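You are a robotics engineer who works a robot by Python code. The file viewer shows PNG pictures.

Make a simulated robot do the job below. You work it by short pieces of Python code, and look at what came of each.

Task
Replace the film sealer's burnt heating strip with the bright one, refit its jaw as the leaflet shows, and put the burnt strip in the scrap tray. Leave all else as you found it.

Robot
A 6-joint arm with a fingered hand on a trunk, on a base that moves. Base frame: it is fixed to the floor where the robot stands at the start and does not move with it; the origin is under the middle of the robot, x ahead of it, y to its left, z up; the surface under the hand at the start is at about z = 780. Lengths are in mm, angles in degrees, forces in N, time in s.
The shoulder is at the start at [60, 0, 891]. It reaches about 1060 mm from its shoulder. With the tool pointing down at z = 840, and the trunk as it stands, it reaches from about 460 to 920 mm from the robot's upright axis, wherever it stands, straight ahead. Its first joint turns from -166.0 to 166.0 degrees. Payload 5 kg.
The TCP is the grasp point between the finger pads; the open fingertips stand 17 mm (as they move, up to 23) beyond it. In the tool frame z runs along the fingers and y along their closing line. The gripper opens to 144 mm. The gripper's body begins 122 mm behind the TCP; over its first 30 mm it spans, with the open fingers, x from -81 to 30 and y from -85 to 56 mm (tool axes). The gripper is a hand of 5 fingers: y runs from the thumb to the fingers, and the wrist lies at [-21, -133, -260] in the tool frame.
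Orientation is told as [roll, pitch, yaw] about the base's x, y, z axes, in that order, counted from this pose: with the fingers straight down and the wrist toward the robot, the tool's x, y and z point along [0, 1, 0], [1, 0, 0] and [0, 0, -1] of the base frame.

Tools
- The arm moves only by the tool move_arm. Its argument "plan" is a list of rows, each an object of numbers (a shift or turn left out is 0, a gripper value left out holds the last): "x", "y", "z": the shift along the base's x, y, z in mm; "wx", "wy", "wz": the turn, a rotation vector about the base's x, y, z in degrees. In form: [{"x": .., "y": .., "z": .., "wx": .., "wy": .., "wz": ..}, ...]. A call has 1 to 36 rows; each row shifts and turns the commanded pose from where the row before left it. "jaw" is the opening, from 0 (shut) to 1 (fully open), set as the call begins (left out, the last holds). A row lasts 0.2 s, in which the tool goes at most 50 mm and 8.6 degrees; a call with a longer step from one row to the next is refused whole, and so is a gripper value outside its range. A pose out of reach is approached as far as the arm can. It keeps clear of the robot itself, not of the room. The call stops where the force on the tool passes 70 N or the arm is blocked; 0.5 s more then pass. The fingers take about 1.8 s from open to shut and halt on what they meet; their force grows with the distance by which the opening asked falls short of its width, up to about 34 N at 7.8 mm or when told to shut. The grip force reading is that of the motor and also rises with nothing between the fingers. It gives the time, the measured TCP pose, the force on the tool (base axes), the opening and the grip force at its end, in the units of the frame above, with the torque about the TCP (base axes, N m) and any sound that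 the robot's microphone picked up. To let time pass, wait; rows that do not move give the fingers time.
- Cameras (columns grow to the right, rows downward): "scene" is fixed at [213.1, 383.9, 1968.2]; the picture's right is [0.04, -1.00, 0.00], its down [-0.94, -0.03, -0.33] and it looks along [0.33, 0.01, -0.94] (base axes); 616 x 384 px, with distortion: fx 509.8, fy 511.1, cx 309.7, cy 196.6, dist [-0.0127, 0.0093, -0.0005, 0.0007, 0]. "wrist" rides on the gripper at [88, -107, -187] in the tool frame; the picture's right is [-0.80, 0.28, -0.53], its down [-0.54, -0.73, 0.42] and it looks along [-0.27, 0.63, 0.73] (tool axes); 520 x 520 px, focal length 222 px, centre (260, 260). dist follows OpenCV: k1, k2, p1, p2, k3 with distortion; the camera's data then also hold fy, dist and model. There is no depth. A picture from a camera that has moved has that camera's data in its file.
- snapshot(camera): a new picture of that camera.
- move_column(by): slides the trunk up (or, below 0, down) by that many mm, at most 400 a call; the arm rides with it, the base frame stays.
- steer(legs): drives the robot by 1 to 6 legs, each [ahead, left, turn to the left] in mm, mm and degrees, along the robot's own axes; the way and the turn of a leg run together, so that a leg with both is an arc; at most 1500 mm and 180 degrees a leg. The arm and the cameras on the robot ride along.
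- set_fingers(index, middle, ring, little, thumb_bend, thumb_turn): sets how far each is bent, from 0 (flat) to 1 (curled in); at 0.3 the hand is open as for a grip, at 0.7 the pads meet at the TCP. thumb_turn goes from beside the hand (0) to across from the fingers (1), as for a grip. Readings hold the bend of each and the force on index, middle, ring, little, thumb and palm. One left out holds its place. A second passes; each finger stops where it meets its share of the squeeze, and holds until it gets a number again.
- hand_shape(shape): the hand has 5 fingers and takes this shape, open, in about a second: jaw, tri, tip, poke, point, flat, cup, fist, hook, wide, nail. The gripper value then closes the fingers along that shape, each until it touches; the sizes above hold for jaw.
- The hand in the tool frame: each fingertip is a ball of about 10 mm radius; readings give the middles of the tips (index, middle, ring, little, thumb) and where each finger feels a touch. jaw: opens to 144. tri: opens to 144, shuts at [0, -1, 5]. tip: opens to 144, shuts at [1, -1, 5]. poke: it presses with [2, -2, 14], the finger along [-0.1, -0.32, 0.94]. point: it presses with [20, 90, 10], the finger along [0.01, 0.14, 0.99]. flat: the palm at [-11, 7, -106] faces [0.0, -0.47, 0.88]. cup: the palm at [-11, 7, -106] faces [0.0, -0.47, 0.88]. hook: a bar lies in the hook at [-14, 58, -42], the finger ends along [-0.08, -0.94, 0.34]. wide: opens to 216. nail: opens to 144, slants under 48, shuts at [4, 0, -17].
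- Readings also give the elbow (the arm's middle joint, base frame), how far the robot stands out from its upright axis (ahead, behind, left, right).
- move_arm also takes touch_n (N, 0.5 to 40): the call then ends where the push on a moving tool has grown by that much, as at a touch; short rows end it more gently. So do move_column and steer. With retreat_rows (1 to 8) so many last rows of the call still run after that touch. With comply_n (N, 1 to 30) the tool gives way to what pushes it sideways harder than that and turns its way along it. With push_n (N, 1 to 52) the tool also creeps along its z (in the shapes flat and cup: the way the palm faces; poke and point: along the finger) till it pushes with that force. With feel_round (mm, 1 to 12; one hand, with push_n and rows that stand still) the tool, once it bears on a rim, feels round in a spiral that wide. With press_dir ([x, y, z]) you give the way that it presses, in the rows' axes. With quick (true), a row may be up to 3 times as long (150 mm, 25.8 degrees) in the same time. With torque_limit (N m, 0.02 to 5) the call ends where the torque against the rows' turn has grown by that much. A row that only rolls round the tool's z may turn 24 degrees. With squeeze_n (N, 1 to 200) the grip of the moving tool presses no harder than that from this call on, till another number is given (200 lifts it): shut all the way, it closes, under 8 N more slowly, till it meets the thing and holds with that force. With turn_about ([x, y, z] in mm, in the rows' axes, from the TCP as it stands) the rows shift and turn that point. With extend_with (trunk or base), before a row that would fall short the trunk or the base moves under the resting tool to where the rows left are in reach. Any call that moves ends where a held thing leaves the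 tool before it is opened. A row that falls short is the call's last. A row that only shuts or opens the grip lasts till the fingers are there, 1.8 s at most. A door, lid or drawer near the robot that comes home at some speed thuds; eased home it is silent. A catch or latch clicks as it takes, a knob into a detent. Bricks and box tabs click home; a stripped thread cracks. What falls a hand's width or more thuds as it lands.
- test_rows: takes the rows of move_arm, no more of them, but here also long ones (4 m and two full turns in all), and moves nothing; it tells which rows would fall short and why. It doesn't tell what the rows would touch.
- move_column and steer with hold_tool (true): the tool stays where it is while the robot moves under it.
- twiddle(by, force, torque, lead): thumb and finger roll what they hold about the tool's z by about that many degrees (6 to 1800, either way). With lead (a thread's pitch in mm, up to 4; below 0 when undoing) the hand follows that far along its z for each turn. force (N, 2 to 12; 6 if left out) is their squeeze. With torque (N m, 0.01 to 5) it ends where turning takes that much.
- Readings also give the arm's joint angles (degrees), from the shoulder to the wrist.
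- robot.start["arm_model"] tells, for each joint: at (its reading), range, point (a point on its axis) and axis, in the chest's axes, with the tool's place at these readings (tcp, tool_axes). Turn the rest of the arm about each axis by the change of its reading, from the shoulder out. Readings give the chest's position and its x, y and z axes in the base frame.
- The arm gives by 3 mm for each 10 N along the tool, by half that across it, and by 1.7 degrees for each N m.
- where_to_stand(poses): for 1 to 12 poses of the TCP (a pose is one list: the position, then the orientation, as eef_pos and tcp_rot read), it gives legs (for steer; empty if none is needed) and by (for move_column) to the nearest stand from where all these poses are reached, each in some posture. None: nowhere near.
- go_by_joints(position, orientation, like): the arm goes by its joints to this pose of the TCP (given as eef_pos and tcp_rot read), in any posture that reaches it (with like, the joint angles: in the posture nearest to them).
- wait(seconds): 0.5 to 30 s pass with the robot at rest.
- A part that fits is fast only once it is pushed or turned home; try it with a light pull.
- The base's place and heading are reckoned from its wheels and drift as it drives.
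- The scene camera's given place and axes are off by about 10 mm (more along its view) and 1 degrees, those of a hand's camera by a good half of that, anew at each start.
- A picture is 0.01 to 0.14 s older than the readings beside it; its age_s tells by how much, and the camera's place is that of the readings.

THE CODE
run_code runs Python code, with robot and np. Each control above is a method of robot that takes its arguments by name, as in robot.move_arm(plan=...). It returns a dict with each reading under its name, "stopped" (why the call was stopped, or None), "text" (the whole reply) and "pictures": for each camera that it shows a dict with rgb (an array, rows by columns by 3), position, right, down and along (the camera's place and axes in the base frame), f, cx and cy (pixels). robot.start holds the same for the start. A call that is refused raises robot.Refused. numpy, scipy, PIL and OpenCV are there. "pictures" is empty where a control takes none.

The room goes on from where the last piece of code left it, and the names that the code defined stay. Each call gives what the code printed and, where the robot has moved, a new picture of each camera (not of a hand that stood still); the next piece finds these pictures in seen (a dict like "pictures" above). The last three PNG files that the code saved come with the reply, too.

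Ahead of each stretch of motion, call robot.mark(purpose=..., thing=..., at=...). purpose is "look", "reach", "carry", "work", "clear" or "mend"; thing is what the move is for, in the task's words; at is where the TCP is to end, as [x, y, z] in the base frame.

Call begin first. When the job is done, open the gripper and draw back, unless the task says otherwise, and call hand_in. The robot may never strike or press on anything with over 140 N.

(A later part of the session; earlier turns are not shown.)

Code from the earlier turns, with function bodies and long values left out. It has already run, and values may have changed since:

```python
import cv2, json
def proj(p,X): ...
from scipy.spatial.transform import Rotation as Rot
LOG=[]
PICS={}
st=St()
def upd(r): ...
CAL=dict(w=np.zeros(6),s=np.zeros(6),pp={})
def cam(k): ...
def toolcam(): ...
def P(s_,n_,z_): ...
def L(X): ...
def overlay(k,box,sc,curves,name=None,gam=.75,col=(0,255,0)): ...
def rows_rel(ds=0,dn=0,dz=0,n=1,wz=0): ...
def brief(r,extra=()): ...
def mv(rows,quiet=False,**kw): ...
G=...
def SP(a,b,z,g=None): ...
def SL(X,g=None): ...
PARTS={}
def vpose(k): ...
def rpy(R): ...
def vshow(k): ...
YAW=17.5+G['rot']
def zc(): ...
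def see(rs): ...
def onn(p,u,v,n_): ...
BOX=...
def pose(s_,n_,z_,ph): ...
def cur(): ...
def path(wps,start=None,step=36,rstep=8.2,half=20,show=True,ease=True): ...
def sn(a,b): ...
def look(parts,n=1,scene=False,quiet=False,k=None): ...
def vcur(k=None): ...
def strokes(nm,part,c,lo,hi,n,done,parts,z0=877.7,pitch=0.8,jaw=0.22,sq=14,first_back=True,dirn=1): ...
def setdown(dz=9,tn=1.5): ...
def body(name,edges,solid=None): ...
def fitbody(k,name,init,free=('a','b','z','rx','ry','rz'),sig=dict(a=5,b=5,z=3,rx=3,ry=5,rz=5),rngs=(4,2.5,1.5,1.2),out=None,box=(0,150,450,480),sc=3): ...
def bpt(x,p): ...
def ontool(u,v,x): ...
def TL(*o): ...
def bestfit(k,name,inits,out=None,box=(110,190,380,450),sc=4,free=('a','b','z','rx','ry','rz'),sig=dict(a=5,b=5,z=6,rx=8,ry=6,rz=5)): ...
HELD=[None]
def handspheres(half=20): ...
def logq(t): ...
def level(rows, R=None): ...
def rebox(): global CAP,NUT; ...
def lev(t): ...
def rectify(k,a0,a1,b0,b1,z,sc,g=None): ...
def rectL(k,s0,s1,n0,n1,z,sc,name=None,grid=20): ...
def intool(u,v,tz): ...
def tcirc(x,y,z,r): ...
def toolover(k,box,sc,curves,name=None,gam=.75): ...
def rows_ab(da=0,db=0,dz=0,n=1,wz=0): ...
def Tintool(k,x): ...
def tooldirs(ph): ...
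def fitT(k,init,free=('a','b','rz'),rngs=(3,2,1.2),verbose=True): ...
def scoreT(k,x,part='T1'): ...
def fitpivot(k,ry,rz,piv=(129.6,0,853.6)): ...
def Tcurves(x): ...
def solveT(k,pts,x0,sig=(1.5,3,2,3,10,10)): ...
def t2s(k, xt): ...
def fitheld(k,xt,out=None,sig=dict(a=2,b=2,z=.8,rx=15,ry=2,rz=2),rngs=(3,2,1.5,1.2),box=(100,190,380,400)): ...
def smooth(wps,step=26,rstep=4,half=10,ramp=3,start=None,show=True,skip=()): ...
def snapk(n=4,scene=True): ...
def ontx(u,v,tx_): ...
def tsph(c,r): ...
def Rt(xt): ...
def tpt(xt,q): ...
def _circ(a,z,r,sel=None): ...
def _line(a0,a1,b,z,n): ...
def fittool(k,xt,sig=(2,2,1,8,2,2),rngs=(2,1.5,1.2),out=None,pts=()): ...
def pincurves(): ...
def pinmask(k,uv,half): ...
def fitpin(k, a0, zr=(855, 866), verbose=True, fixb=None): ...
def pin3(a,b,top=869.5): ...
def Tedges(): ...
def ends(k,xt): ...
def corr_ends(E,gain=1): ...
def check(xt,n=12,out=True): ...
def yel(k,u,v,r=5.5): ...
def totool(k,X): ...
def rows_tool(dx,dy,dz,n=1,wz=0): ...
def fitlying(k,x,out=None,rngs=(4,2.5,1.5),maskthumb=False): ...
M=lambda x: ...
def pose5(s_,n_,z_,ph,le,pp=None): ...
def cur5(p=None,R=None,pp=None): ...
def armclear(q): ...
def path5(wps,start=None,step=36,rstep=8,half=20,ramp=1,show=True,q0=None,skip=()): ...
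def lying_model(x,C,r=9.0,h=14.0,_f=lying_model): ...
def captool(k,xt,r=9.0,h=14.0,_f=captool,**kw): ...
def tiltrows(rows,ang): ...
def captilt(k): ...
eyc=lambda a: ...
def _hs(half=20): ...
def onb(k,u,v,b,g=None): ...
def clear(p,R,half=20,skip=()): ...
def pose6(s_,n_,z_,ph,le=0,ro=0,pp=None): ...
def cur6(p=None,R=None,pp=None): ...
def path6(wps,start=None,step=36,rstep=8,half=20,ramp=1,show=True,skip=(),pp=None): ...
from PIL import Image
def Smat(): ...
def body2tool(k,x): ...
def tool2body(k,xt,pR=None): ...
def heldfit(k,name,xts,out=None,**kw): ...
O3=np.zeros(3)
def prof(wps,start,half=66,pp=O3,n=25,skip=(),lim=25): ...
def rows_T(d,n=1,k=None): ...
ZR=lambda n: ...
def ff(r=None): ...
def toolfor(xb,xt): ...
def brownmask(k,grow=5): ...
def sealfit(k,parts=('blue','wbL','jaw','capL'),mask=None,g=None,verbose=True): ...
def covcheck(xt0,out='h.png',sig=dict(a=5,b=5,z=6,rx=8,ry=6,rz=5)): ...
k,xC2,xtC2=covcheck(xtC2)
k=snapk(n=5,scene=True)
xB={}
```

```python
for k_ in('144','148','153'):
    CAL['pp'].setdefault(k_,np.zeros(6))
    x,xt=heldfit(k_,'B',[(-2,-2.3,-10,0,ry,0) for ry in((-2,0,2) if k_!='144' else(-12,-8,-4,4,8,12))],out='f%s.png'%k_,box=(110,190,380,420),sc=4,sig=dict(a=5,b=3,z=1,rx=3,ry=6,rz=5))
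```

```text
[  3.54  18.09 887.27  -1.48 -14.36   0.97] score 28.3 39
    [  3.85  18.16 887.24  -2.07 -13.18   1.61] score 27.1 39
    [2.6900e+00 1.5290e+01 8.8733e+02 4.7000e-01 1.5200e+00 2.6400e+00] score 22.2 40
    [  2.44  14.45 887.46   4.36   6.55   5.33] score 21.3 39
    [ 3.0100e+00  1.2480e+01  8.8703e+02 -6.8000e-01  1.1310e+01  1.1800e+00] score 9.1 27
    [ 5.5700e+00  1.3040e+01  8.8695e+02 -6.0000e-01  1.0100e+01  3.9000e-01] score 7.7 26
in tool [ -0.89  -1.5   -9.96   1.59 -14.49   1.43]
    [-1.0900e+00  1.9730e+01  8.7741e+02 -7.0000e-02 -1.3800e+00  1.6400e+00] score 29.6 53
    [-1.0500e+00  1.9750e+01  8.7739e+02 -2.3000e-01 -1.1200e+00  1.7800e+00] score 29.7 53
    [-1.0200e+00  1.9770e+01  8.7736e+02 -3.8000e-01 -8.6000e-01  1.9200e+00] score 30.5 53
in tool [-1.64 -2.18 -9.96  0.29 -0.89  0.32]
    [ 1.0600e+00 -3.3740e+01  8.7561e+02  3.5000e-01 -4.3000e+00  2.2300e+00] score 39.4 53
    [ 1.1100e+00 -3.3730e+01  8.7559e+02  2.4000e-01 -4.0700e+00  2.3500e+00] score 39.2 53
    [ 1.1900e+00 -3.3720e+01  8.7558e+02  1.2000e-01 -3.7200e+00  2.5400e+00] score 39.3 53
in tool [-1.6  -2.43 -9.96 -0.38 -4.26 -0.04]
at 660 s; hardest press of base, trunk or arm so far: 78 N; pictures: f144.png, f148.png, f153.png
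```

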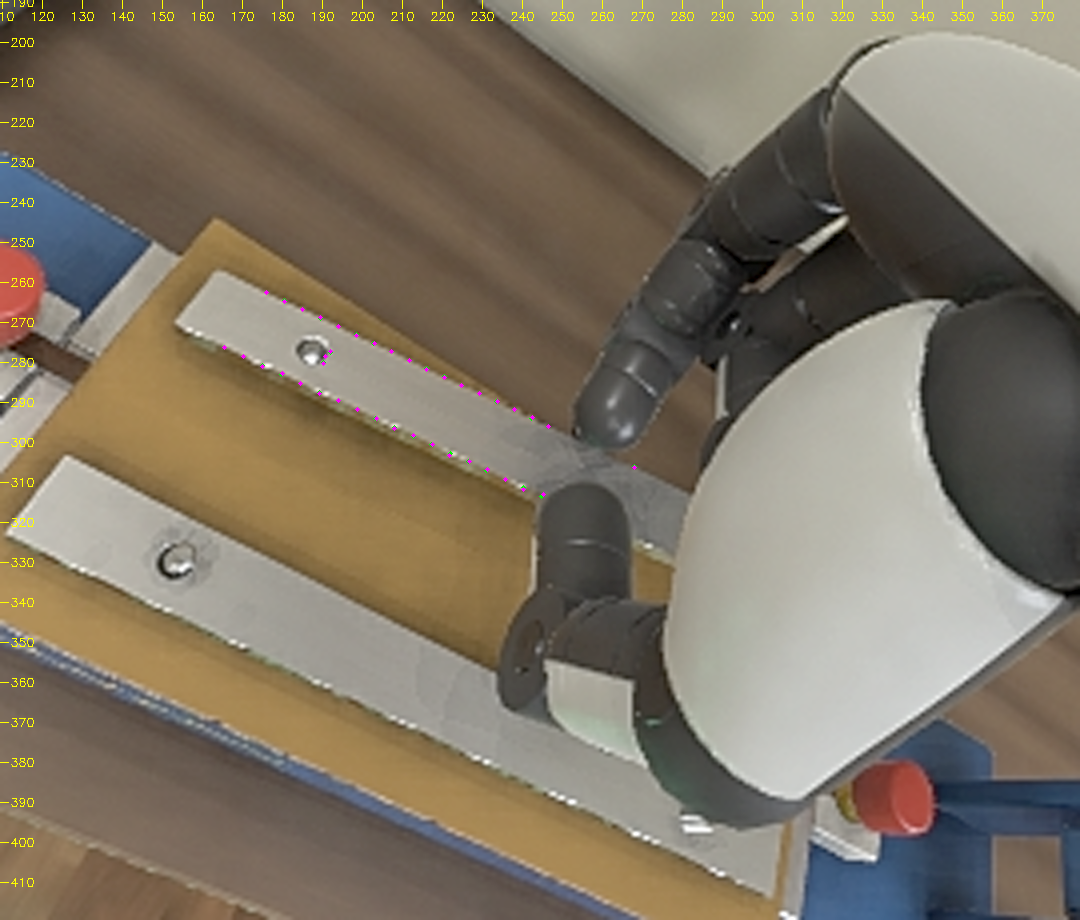

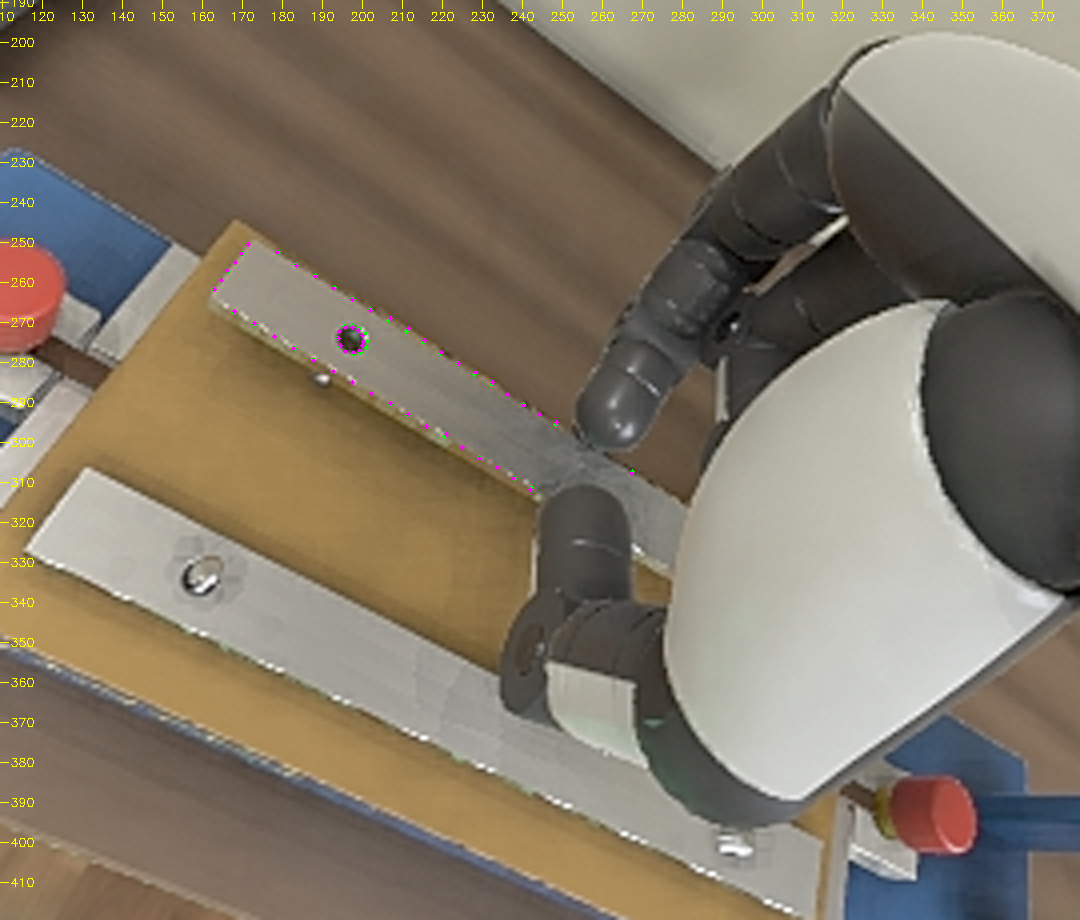

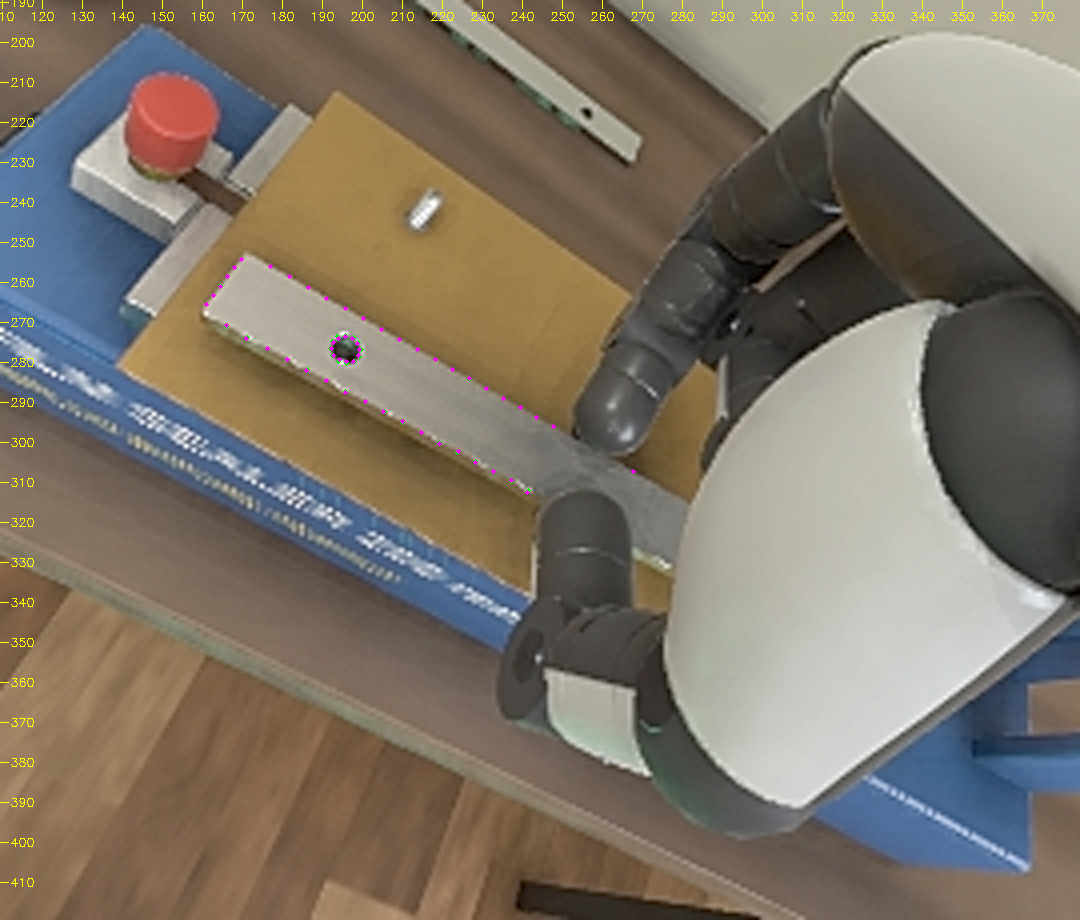

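```python
cs_=[sn(a_,b_) for a_ in(-108.3,108.3) for b_ in(-50.3,50.3)];cs_=np.array(cs_)
BOX['sheet']=(cs_[:,0].min(),cs_[:,0].max(),cs_[:,1].min(),cs_[:,1].max(),854,856)
s0=cur6(*vpose(st.k),pp=O3)
rows=path6([(s0[0]-1,s0[1],872,-2,1,0),(-96,588,892,-1,0.5,0),(-118,615,898,0,0,0)],start=s0,half=65,pp=O3,step=30)
r=mv(rows)
def bargoal(xb,dz=0):
    return toolfor(np.r_[xb[:2],xb[2]+dz,0,0,xb[5]],np.array([-2.7,-2.3,-10,0,0,0.]))
pe,Re=bargoal(xB['N'],14);e6=cur6(pe,Re,pp=O3);print(e6.round(1))
robot.mark(purpose='reach',thing='near bar',at=list(map(float,bargoal(xB['N'])[0])))
r=upd(robot.hand_shape(shape='nail'));brief(r)
k=snapk(n=4,scene=True);sealfit(k,parts=('blue','wbL','wbR','capL'),mask=brownmask(k),verbose=False);vshow(k)
xC2=bestfit(k,'C',[(0,0,855.6,0,0,0)],out='f.png',box=(60,200,400,480),sc=3)
s0=cur6(*vpose(k),pp=O3)
wpb=[(-150,670,893,1,0,0),(-173,707,862,e6[3],0,0),(e6[0],e6[1],815,e6[3],0,0),tuple(e6)]
prof(wpb,s0,half=45,n=12)
```

```text
4 rows; clearance {'base': 2, 'jaw': 10, 'studs': 13, 'sheet': -3} q [-33.  -0.   0. 108. -26.  43.  13.]
t 660.8 L [-118.   617.   897.5] rot [-0.4, 0.1, 17.5] F [-0.  -0.1  0.2] M [ 0.03  0.04 -0.02] open 107.7 ff 0.0 0.0 tips [12.3, 64.9, 5.6] [-0.4, -65.9, 3.3]
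[-181.1  716.3  789.2    1.3   -0.     0. ]
t 661.7 L [-117.8  616.9  897.7] rot [-0.3, -0.1, 17.4] F [-0.3 -0.  -0.7] M [-0.02 -0.02  0.  ] open 135.7 ff 0.0 0.0 tips [-0.4, 81.3, 3.8] [0.6, -82.7, 3.2]
268 vision [-35.03  37.66 897.04] [-0.24 -0.22  1.73] read [-34.2  37.4 897.7] [-0.3 -0.1  1.6]
    [-1.5000e-01 -2.5000e-01  8.5583e+02 -1.0000e-02 -1.5000e-01 -2.7000e-01] score 83.9 127
[-119, 617, 897, 0, 0, 0] {} 108
[-128, 633, 897, 0, 0, 0] {} 105
[-137, 648, 896, 1, 0, 0] {} 102
[-145, 662, 894, 1, 0, 0] {} 99
[-153, 676, 891, 1, 0, 0] {} 96
[-162, 690, 883, 1, 0, 0] {} 94
[-169, 702, 871, 1, 0, 0] {'studs': 23} 92
[-174, 709, 858, 1, 0, 0] {'jaw': 20, 'studs': 21, 'sheet': 15} 92
[-178, 713, 842, 1, 0, 0] {'base': 17, 'jaw': 12, 'studs': 23, 'sheet': 2} 92
[-181, 716, 824, 1, 0, 0] {'base': 5, 'jaw': 11, 'studs': 22, 'sheet': -2} 93
[-181, 716, 807, 1, 0, 0] {'base': 3, 'jaw': 4, 'studs': 22, 'sheet': -9} 94
[-181, 716, 789, 1, 0, 0] {'base': -4, 'jaw': 4, 'table': 16, 'bars': 11, 'sheet': 1} 95
at 663 s; hardest press of base, trunk or arm so far: 78 N; pictures: scene, wrist, f.png
```

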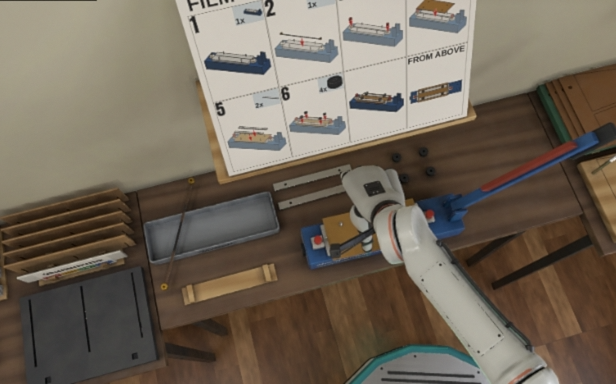

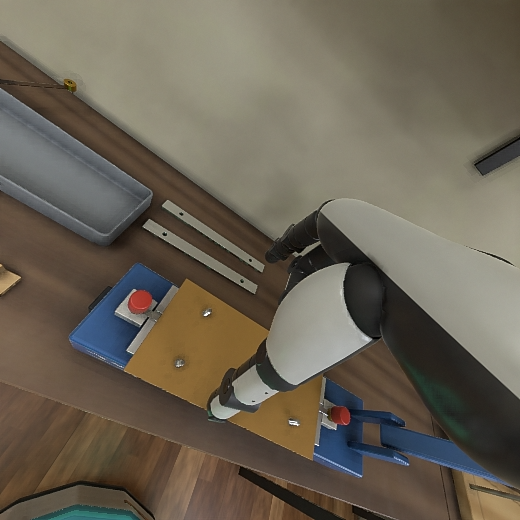

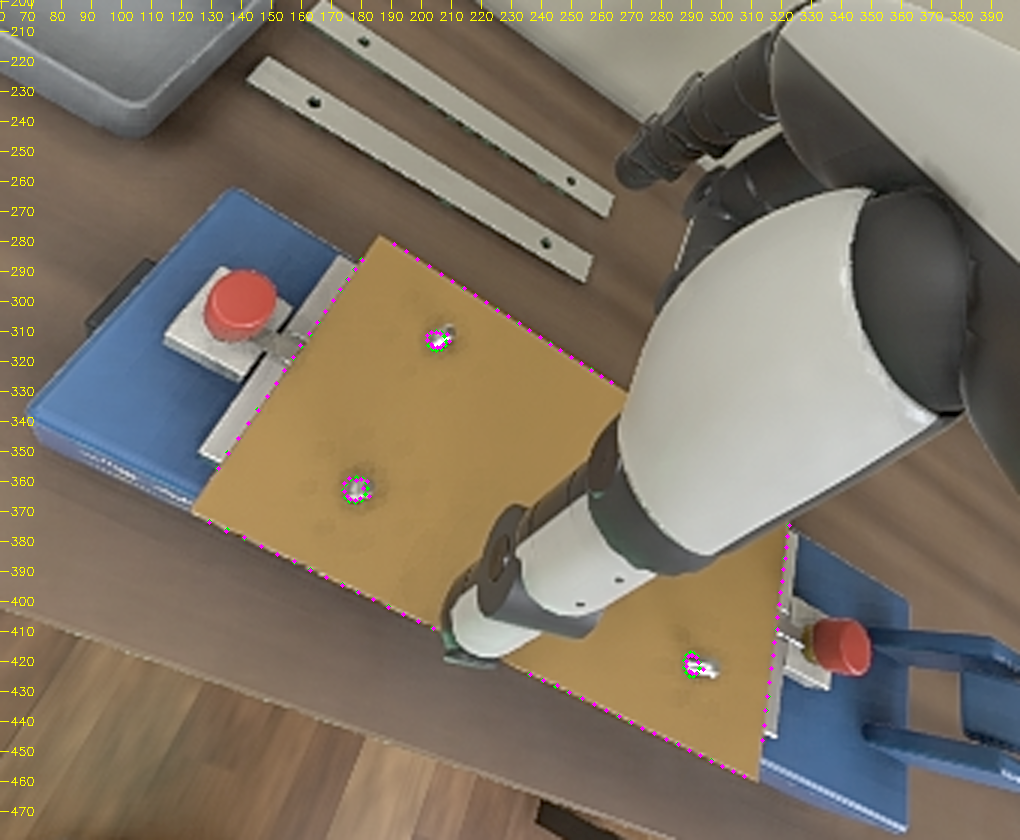

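```python
prof(wpb,s0,half=23,n=8)
rows=path6(wpb,start=s0,half=23,pp=O3,step=21,ramp=1)
r=mv(rows,jaw=0.17)
k=snapk(n=4,scene=False)
xb,xtb=heldfit(k,'B',[body2tool(k,xB['N'])],out='f.png',box=(110,190,380,420),sc=4,sig=dict(a=5,b=5,z=1,rx=.3,ry=.3,rz=2))
print(xb.round(2),xB['N'].round(2))
```

```text
[-119, 617, 897, 0, 0, 0] {} 108
[-133, 642, 896, 0, 0, 0] {} 103
[-146, 664, 894, 1, 0, 0] {} 99
[-160, 686, 886, 1, 0, 0] {} 95
[-171, 704, 867, 1, 0, 0] {} 92
[-178, 713, 844, 1, 0, 0] {'sheet': 20} 92
[-181, 716, 816, 1, 0, 0] {'sheet': 15} 93
[-181, 716, 789, 1, 0, 0] {'base': 18, 'jaw': 22, 'table': 16, 'bars': 11, 'sheet': 11} 95
11 rows; clearance {'base': 18, 'jaw': 22, 'table': 16, 'bars': 11, 'sheet': 11, 'arm-shelf': 27} q [-36.  23.   0.  95. -30.  33.  24.]
t 668.1 L [-179.3  712.3  789.4] rot [0.0, 0.2, 19.1] F [0.5 0.3 0. ] M [-0.01  0.   -0.01] open 24.6 ff 0.0 0.0 tips [3.0, 21.6, -15.5] [2.1, -23.7, -17.9]
    [-9.7190e+01  1.3156e+02  7.8508e+02 -2.0000e-02 -0.0000e+00  3.3100e+00] score 46.8 60
in tool [-1.93 -1.03  4.04 -0.34 -0.06 -0.13]
[-9.7190e+01  1.3156e+02  7.8508e+02 -2.0000e-02 -0.0000e+00  3.3100e+00] [-97.66 132.72 785.2    0.     0.     3.31]
at 668 s; hardest press of base, trunk or arm so far: 78 N; pictures: scene, wrist, f.png
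```

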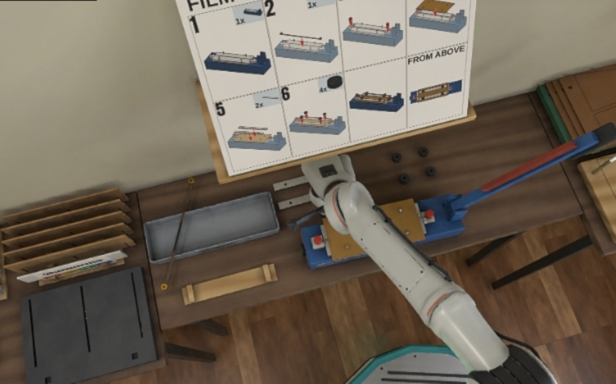

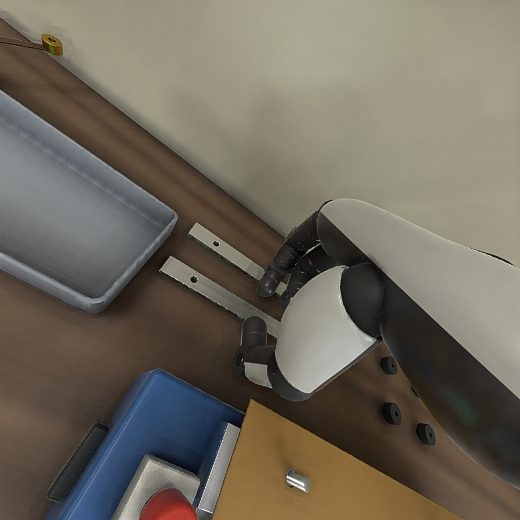

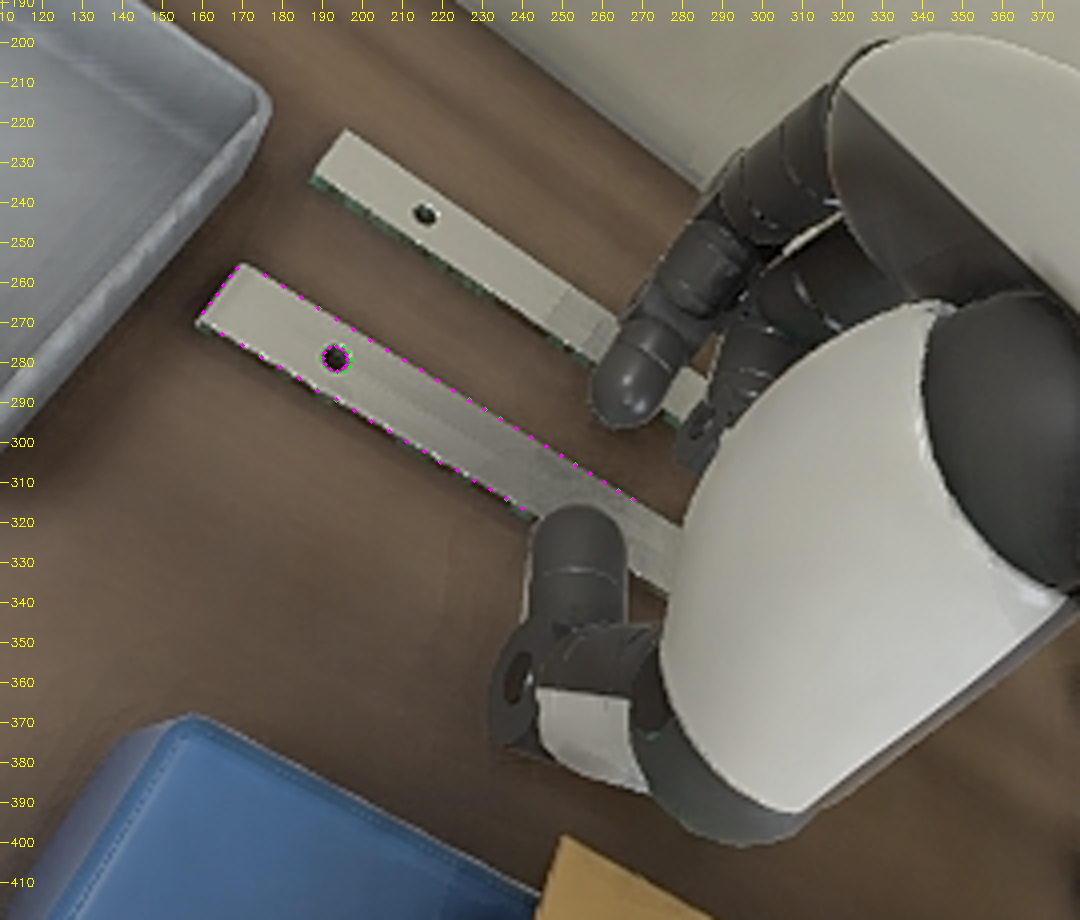

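```python
r=mv(rows_T((0.8,0.8,10),2)+rows_T((0,0,5.5),4),touch_n=1.8)
k=snapk(n=4,scene=False)
xb,xtb=heldfit(k,'B',[body2tool(k,xb)],out='f.png',box=(110,190,380,420),sc=4,sig=dict(a=5,b=5,z=.7,rx=.3,ry=.3,rz=2))
```

```text
t 670.1 L [-181.3  714.4  774.9] rot [0.0, 0.2, 19.1] F [-0.7 -0.2  1.1] M [ 0.04 -0.02 -0.01] open 25.0 ff 0.8 0.0 tips [4.0, 22.7, -15.8] [3.0, -22.6, -17.0]
   STOP stopped in row 6: the force on the tool changed by as much as was asked; the commanded pose now lies on the row's line, as far along as the tool got
   + touch [[2.5, 37.1, -10.0], None, None, None, None]
    [-9.8810e+01  1.3109e+02  7.8516e+02  2.0000e-02  1.0000e-02  3.3000e+00] score 43.6 57
in tool [-3.08 -2.1  -9.56 -0.32 -0.06 -0.09]
at 670 s; hardest press of base, trunk or arm so far: 78 N; pictures: scene, wrist, f.png
```

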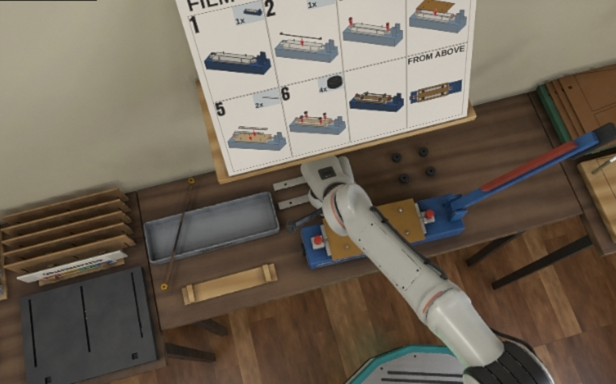

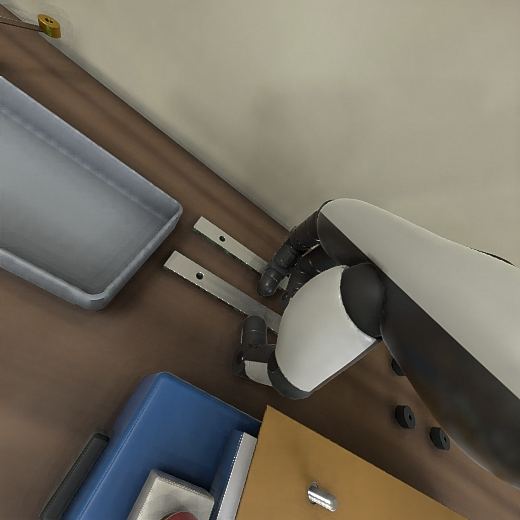

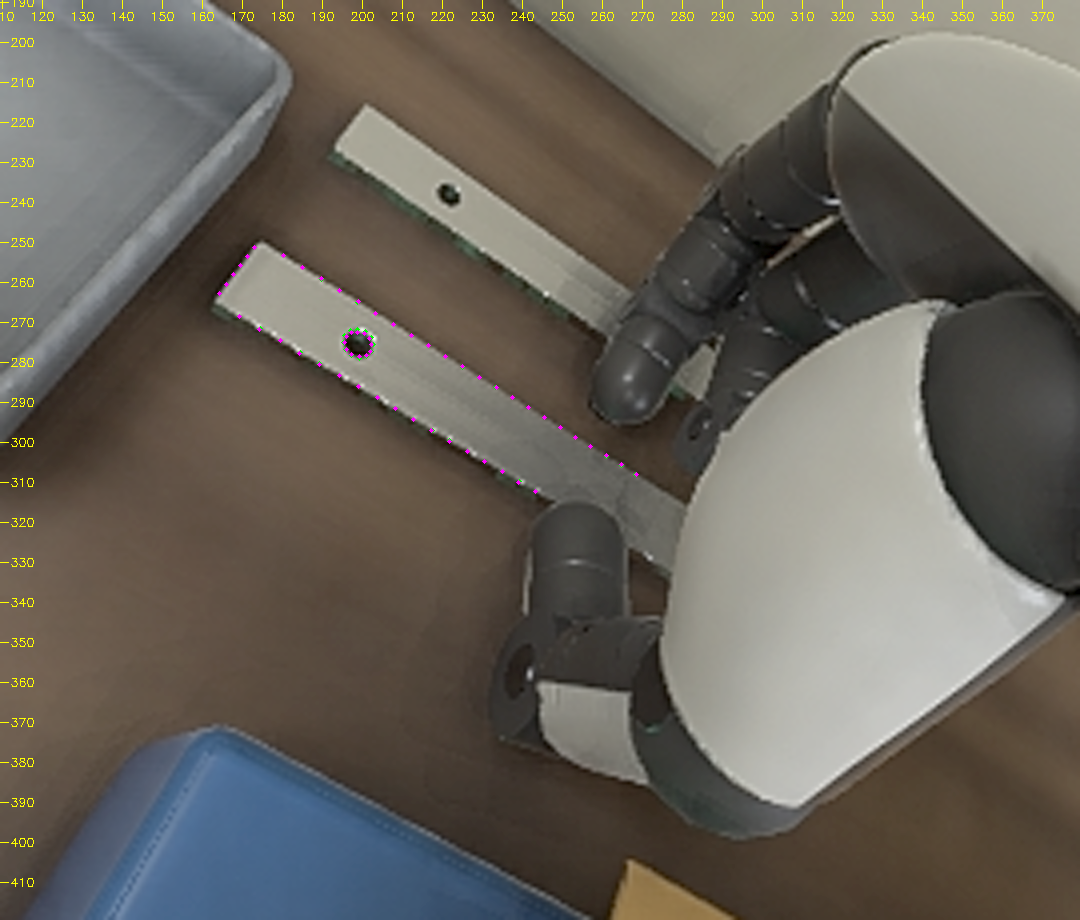

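```python
r=mv(ZR(8),jaw=0,squeeze_n=8,push_n=2)
k=snapk(n=4,scene=False)
xb,xtb=heldfit(k,'B',[xtb],sig=dict(a=5,b=5,z=.7,rx=.3,ry=.3,rz=2))
xt_table=xtb.copy()
robot.mark(purpose='carry',thing='near bar',at=list(map(float,SP(-2.7,-24.7,851))))
r=mv(rows_rel(0,0,3,1)+rows_rel(0,0,11,2))
k=snapk(n=4,scene=False)
xb,xtb=heldfit(k,'B',[xt_table+[0,0,0,0,ry,0] for ry in(-3,0,3)],out='f.png',box=(110,190,380,420),sc=4,sig=dict(a=.7,b=.7,z=.5,rx=1,ry=6,rz=.3))
```

```text
t 672.5 L [-181.8  714.5  775.2] rot [0.0, 0.2, 19.1] F [0.  0.  1.6] M [0.   0.01 0.  ] open 9.8 ff 8.1 8.4 tips [4.7, 14.2, -15.6] [3.3, -19.3, -16.9]
   + touch [[0.0, 7.2, -8.3], None, None, None, [-1.8, -11.2, -7.1]]
    [-9.9550e+01  1.3232e+02  7.8543e+02  0.0000e+00  2.0000e-02  3.8300e+00] score 39.3 52
in tool [-2.84 -0.94 -9.62 -0.34 -0.07 -0.66]
t 673.4 L [-180.8  714.5  787.9] rot [0.0, 0.2, 19.1] F [ 0.4 -0.8 -0.1] M [0.04 0.03 0.03] open 9.7 ff 7.4 7.5 tips [4.7, 14.2, -15.6] [3.3, -19.3, -16.9]
   + touch [[0.5, 7.1, -7.9], None, None, None, [-2.1, -10.4, -6.8]]
    [-9.7450e+01  1.3301e+02  7.9835e+02  1.9000e-01 -2.2700e+00  3.9700e+00] score 36.2 53
    [-9.7450e+01  1.3301e+02  7.9835e+02  2.1000e-01 -2.2600e+00  3.9800e+00] score 36.1 53
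    [-9.7440e+01  1.3300e+02  7.9835e+02  2.2000e-01 -2.2300e+00  3.9800e+00] score 36.0 53
in tool [-2.7  -0.99 -9.62 -0.54 -2.35 -0.67]
at 673 s; hardest press of base, trunk or arm so far: 78 N; pictures: scene, wrist, f.png
```

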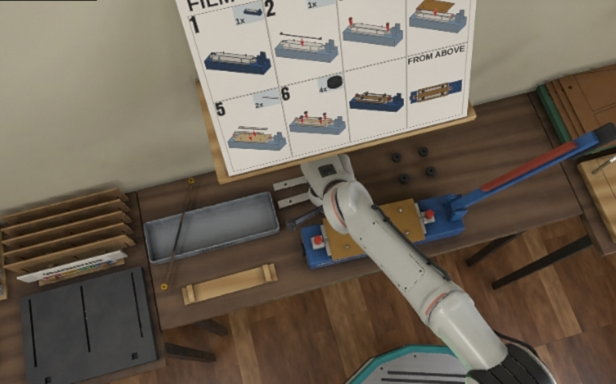

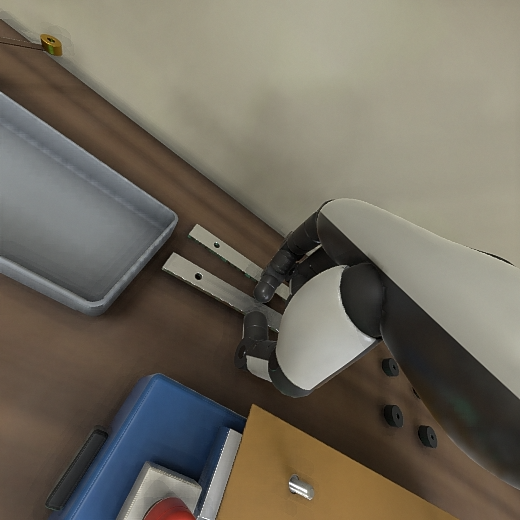

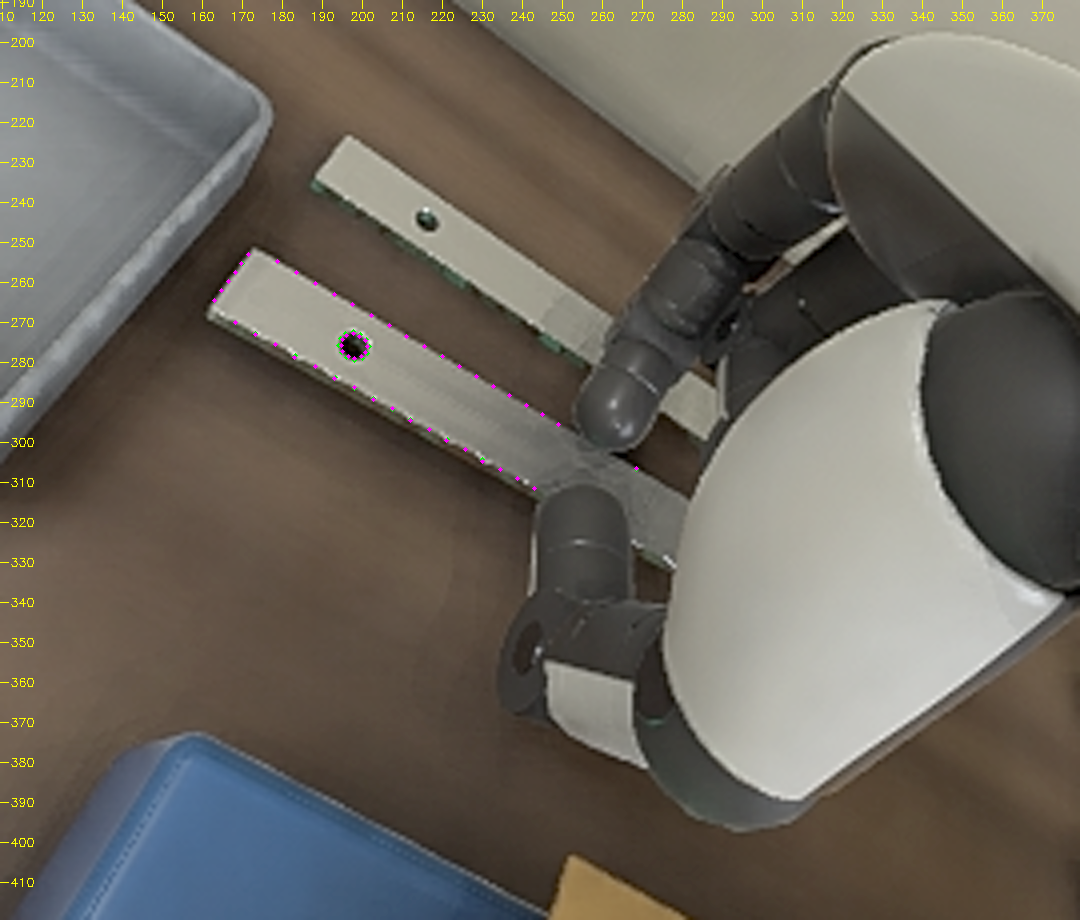

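```python
def heldbar(xt):
    gx,gy=np.meshgrid(np.linspace(-100,100,21),[-6.5,6.5]);return np.c_[Rot.from_rotvec(xt[3:],degrees=True).apply(np.c_[gx.ravel(),gy.ravel(),0*gx.ravel()+2.5])+xt[:3],np.full(gx.size,3.)]
HELD[0]=heldbar(xtb);BOX['bars']=(-281,-79,753,774,780,785)
pe,Re=toolfor(np.array([0,-27,880,0,-1.0,0.]),xtb);e6=cur6(pe,Re,pp=O3);print(e6.round(2))
s0=cur6(pp=O3)
wp=[(-174,712,825,1,0,0),(-152,690,866,0,-.5,0),(-115,630,884,-1.5,-1,0),(e6[0]-6,e6[1]+18,882,e6[3],e6[4],e6[5]),tuple(e6)]
prof(wp,s0,half=17,n=14)
rows=path6(wp,start=s0,half=17,pp=O3,step=30,ramp=2)
```

```text
[-8.8390e+01  5.5248e+02  8.7044e+02 -2.6500e+00 -1.3400e+00 -5.5000e-01]
[-181, 715, 788, 1, 0, 0] {'base': 22, 'jaw': 21, 'trayF': 23, 'trayR': 7, 'table': 8, 'bars': 15, 'sheet': 9} 95
[-178, 714, 807, 1, 0, 0] {'trayF': 24, 'trayR': 10, 'sheet': 17} 94
[-174, 712, 825, 1, 0, 0] {'trayR': 21, 'sheet': 21} 94
[-167, 707, 843, 1, 0, 0] {'sheet': 20} 94
[-158, 697, 859, 0, 0, 0] {'sheet': 23} 95
[-149, 687, 868, 0, -1, 0] {} 97
[-139, 673, 875, -1, -1, 0] {'studs': 25} 99
[-129, 656, 880, -1, -1, 0] {} 103
[-119, 639, 884, -1, -1, 0] {'studs': 24} 106
[-112, 622, 884, -2, -1, 0] {'studs': 19, 'capL': 24} 109
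[-105, 603, 884, -2, -1, 0] {'studs': 19, 'capL': 11} 112
[-99, 585, 883, -3, -1, 0] {'studs': 18, 'capL': 12} 115
[-93, 568, 881, -3, -1, -1] {'studs': 16, 'capL': 16} 118
[-88, 552, 870, -3, -1, -1] {'jaw': 17, 'studs': 5, 'capL': 21, 'capR': 21, 'sheet': 17} 122
11 rows; clearance {'base': 22, 'jaw': 17, 'trayF': 23, 'trayR': 7, 'studs': 5, 'table': 8, 'bars': 15, 'capL': 11, 'capR': 21, 'sheet': 9} q [-31. -10.   0. 122. -25.  39.  16.]
at 673 s; hardest press of base, trunk or arm so far: 78 N; pictures: none, as the robot has not moved
```

```python
def polymask(k,X,grow=5):
    m=np.zeros((520,520),np.uint8);cv2.fillConvexPoly(m,cv2.convexHull(np.round(proj(toolcam(),X)).astype(np.int32)),1);return cv2.dilate(m,np.ones((grow,grow),np.uint8))
def barbox(xt):
    return Rot.from_rotvec(xt[3:],degrees=True).apply([[x,y,z] for x in(-101,101) for y in(-10,10) for z in(0,5)])+xt[:3]
def barcheck(xt0,b0,out='h.png',sig=dict(a=1,b=1,z=.5,rx=1,ry=4,rz=.3)):
    k=snapk(n=5,scene=True);sealfit(k,parts=('blue','wbL','capL','capR','wbR'),mask=brownmask(k)|polymask(k,barbox(xt0),9),verbose=False);vshow(k)
    x,xt=heldfit(k,'B',[xt0,xt0+[0,0,0,0,1.5,0],xt0+[0,0,0,0,-1.5,0]],sig=sig,out='f.png',box=(90,190,380,440),sc=4)
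    print('hole bottoms',[bpt(x,[a_,0,-5]).round(1).tolist() for a_ in(-70,70)])
    t=np.linspace(0,2*np.pi,30);u=np.round(proj(cam(k),SP(*bpt(x,[-70,0,0])))[0]).astype(int)
    cs=[SP(-70+2.5*np.cos(t),b0+2.5*np.sin(t),np.full(30,867.))]
    Image.fromarray(np.hstack([overlay(k,(u[0]-14,u[1]-12,u[0]+10,u[1]+12),22,c_) for c_ in(cs,[])])).save(out);return k,x,xt
r=mv(rows)
k,xb,xtb=barcheck(xtb,-27)
```

```text
t 674.6 L [-173.8  712.4  831.4] rot [0.1, 0.1, 19.1] F [ 0.  -0.2  0.6] M [-0.04  0.    0.04] open 0.0 ff 0.1 0.0 tips [3.9, 7.4, -14.9] [3.9, -10.3, -17.0]
   STOP stopped in row 4: the held thing left the tool; the commanded pose is now the measured one
273 vision [-93.32 132.03 829.37] [0.11 0.1  3.44] read [-93.1 131.2 831.4] [0.1 0.1 3.3]
    [-9.0540e+01  1.3069e+02  8.3901e+02  1.1200e+00  5.1000e-01  4.1200e+00] score 17.1 35
    [-9.018e+01  1.307e+02  8.390e+02  1.160e+00  5.600e-01  4.140e+00] score 17.9 37
    [-9.0460e+01  1.3073e+02  8.3901e+02  1.0800e+00  3.9000e-01  4.1000e+00] score 17.0 36
in tool [-3.04 -1.53 -9.64 -1.25  0.45 -0.7 ]
hole bottoms [[-160.0, 125.7, 834.7], [-20.4, 135.8, 833.3]]
at 675 s; hardest press of base, trunk or arm so far: 78 N; pictures: scene, wrist, f.png, h.png
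```

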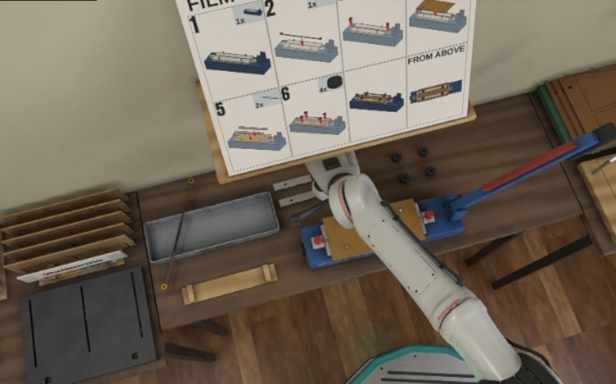

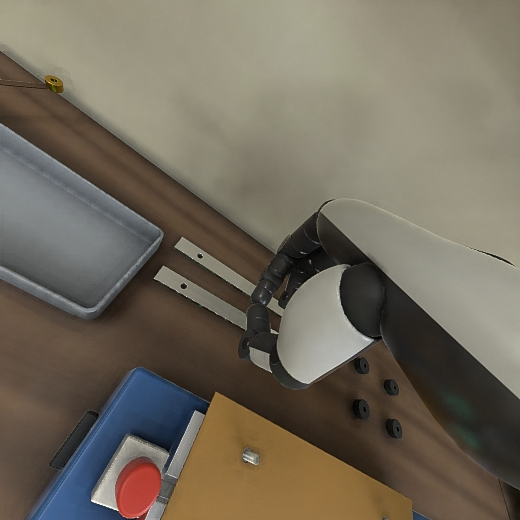

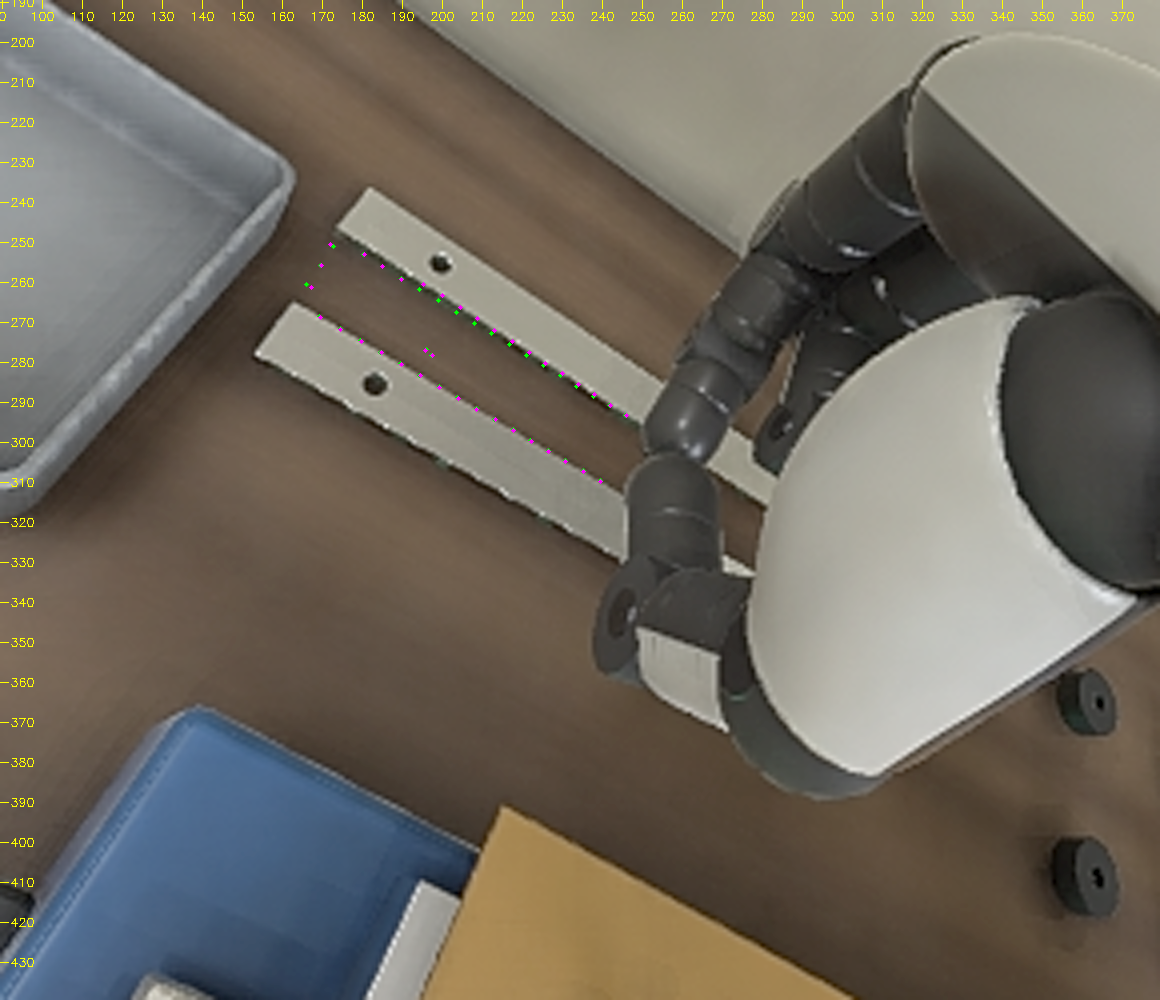

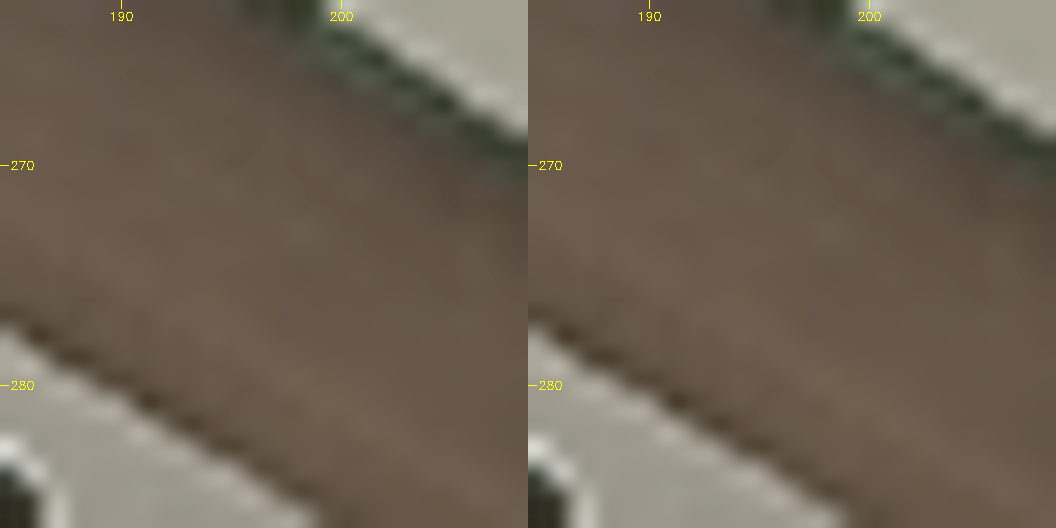

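```python
HELD[0]=None
k=snapk(n=5,scene=True);sealfit(k,parts=('blue','wbL','capL','cov'),verbose=True);vshow(k)
xB['N']=bestfit(k,'B',[xB['N']+[da,db,0,0,0,dr] for da in(0,4) for db in(-3,0) for dr in(-1,1)],free=('a','b','rz'),out='bN.png',box=(140,220,300,350),sc=6)
xB['F']=bestfit(k,'B',[xB['F']],free=('a','b','rz'))
for nm in 'NF': print(nm,L(SP(*xB[nm][:3])).round(1),xB[nm][5]+G['rot'])
print(st.r.get('heard'),st.r['text'][-400:])
```

```text
274 n 102 mad 0.16 [-0.31 -0.17 -1.3   0.    0.    0.18]
274 vision [-93.62 132.04 829.13] [0.08 0.07 3.59] read [-93.1 131.2 831.4] [0.1 0.1 3.3]
    [-95.95 131.96 785.2    0.     0.     3.51] score 23.4 41
    [-95.97 132.16 785.2    0.     0.     3.69] score 23.3 40
    [-94.52 138.59 785.2    0.     0.     3.72] score 47.5 62
    [-94.76 139.38 785.2    0.     0.     8.41] score 13.7 49
    [-94.08 132.41 785.2    0.     0.     3.83] score 21.9 40
    [-94.   132.53 785.2    0.     0.     5.7 ] score 12.8 38
    [-94.51 138.59 785.2    0.     0.     3.72] score 47.4 62
    [-94.75 139.36 785.2    0.     0.     8.38] score 13.9 49
    [-99.77 181.5  785.2    0.     0.     2.49] score 46.4 61
N [-175.   719.8  785.2] 1.9880187538896035
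F [-178.9  762.9  785.2] 0.755695655606111
None ]
trunk travel left (down, up): [-300.0, 290.0]
robot x, y, heading: [3.5, 0.1, 0.1]
stands out: [693.0, 319.0, 439.0, 319.0]
chest position: [1.7, 2.1, 889.1]
chest axes: [[1.0, -0.0012, -0.0011], [0.0012, 1.0, -0.0015], [0.0011, 0.0015, 1.0]]
hardest press of base, trunk or arm so far: 78 N
stops so far: 1
stopped in row 4: the held thing left the tool; the commanded pose is now the measured one
at 675 s; hardest press of base, trunk or arm so far: 78 N; pictures: bN.png
```

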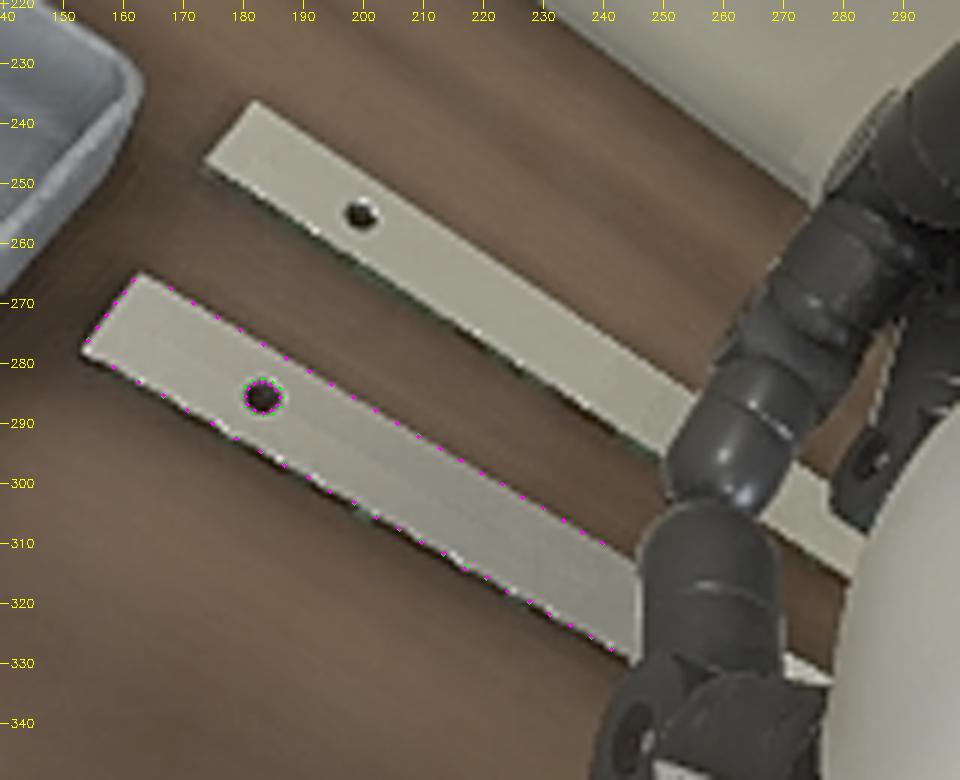

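```python
def bargoal(xb,dz=0,xt=(-2.2,-1.8,-10.5)):
    return toolfor(np.r_[xb[:2],xb[2]+dz,0,0,xb[5]],np.r_[xt,0,0,0.])
robot.mark(purpose='mend',thing='far bar, after the near bar slipped',at=list(map(float,bargoal(xB['F'])[0])))
pe,Re=bargoal(xB['F'],13);e6=cur6(pe,Re,pp=O3);s0=cur6(*vpose(k),pp=O3);print(s0.round(1),e6.round(1))
BOX['bars']=(-281,-75,709,774,780,785)
rows=path6([(-179,752,812,e6[3],0,0),tuple(e6)],start=s0,half=22,pp=O3,step=24,ramp=1)
r=mv(rows,jaw=0.16)
k=snapk(n=4,scene=False)
xb,xtb=heldfit(k,'B',[body2tool(k,xB['F']),body2tool(k,xB['F'])+[2,0,0,0,0,0]],out='f.png',box=(110,190,380,420),sc=4,sig=dict(a=5,b=5,z=1,rx=.3,ry=.3,rz=2))
```

```text
[-1.743e+02  7.133e+02  8.291e+02  1.600e+00 -1.000e-01 -1.000e-01] [-1.811e+02  7.647e+02  7.877e+02  5.000e-01 -0.000e+00  0.000e+00]
4 rows; clearance {'wall': 1, 'base': 26, 'table': 14, 'bars': 10, 'sheet': 18} q [-35.  29.   0.  84. -28.  37.  20.]
t 676.5 L [-178.8  760.8  787.9] rot [0.0, 0.0, 18.0] F [ 0.4 -0.4 -0.4] M [-0.01  0.    0.  ] open 22.0 ff 0.0 0.0 tips [4.4, 22.6, -15.6] [3.5, -22.5, -17.8]
    [-9.9400e+01  1.8045e+02  7.8521e+02  1.0000e-02  0.0000e+00  2.2200e+00] score 46.5 60
    [-9.9400e+01  1.8045e+02  7.8521e+02  1.0000e-02  0.0000e+00  2.2100e+00] score 46.5 60
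in tool [-1.73  0.02  1.96  0.06 -0.02 -0.12]
at 676 s; hardest press of base, trunk or arm so far: 78 N; pictures: scene, wrist, f.png
```

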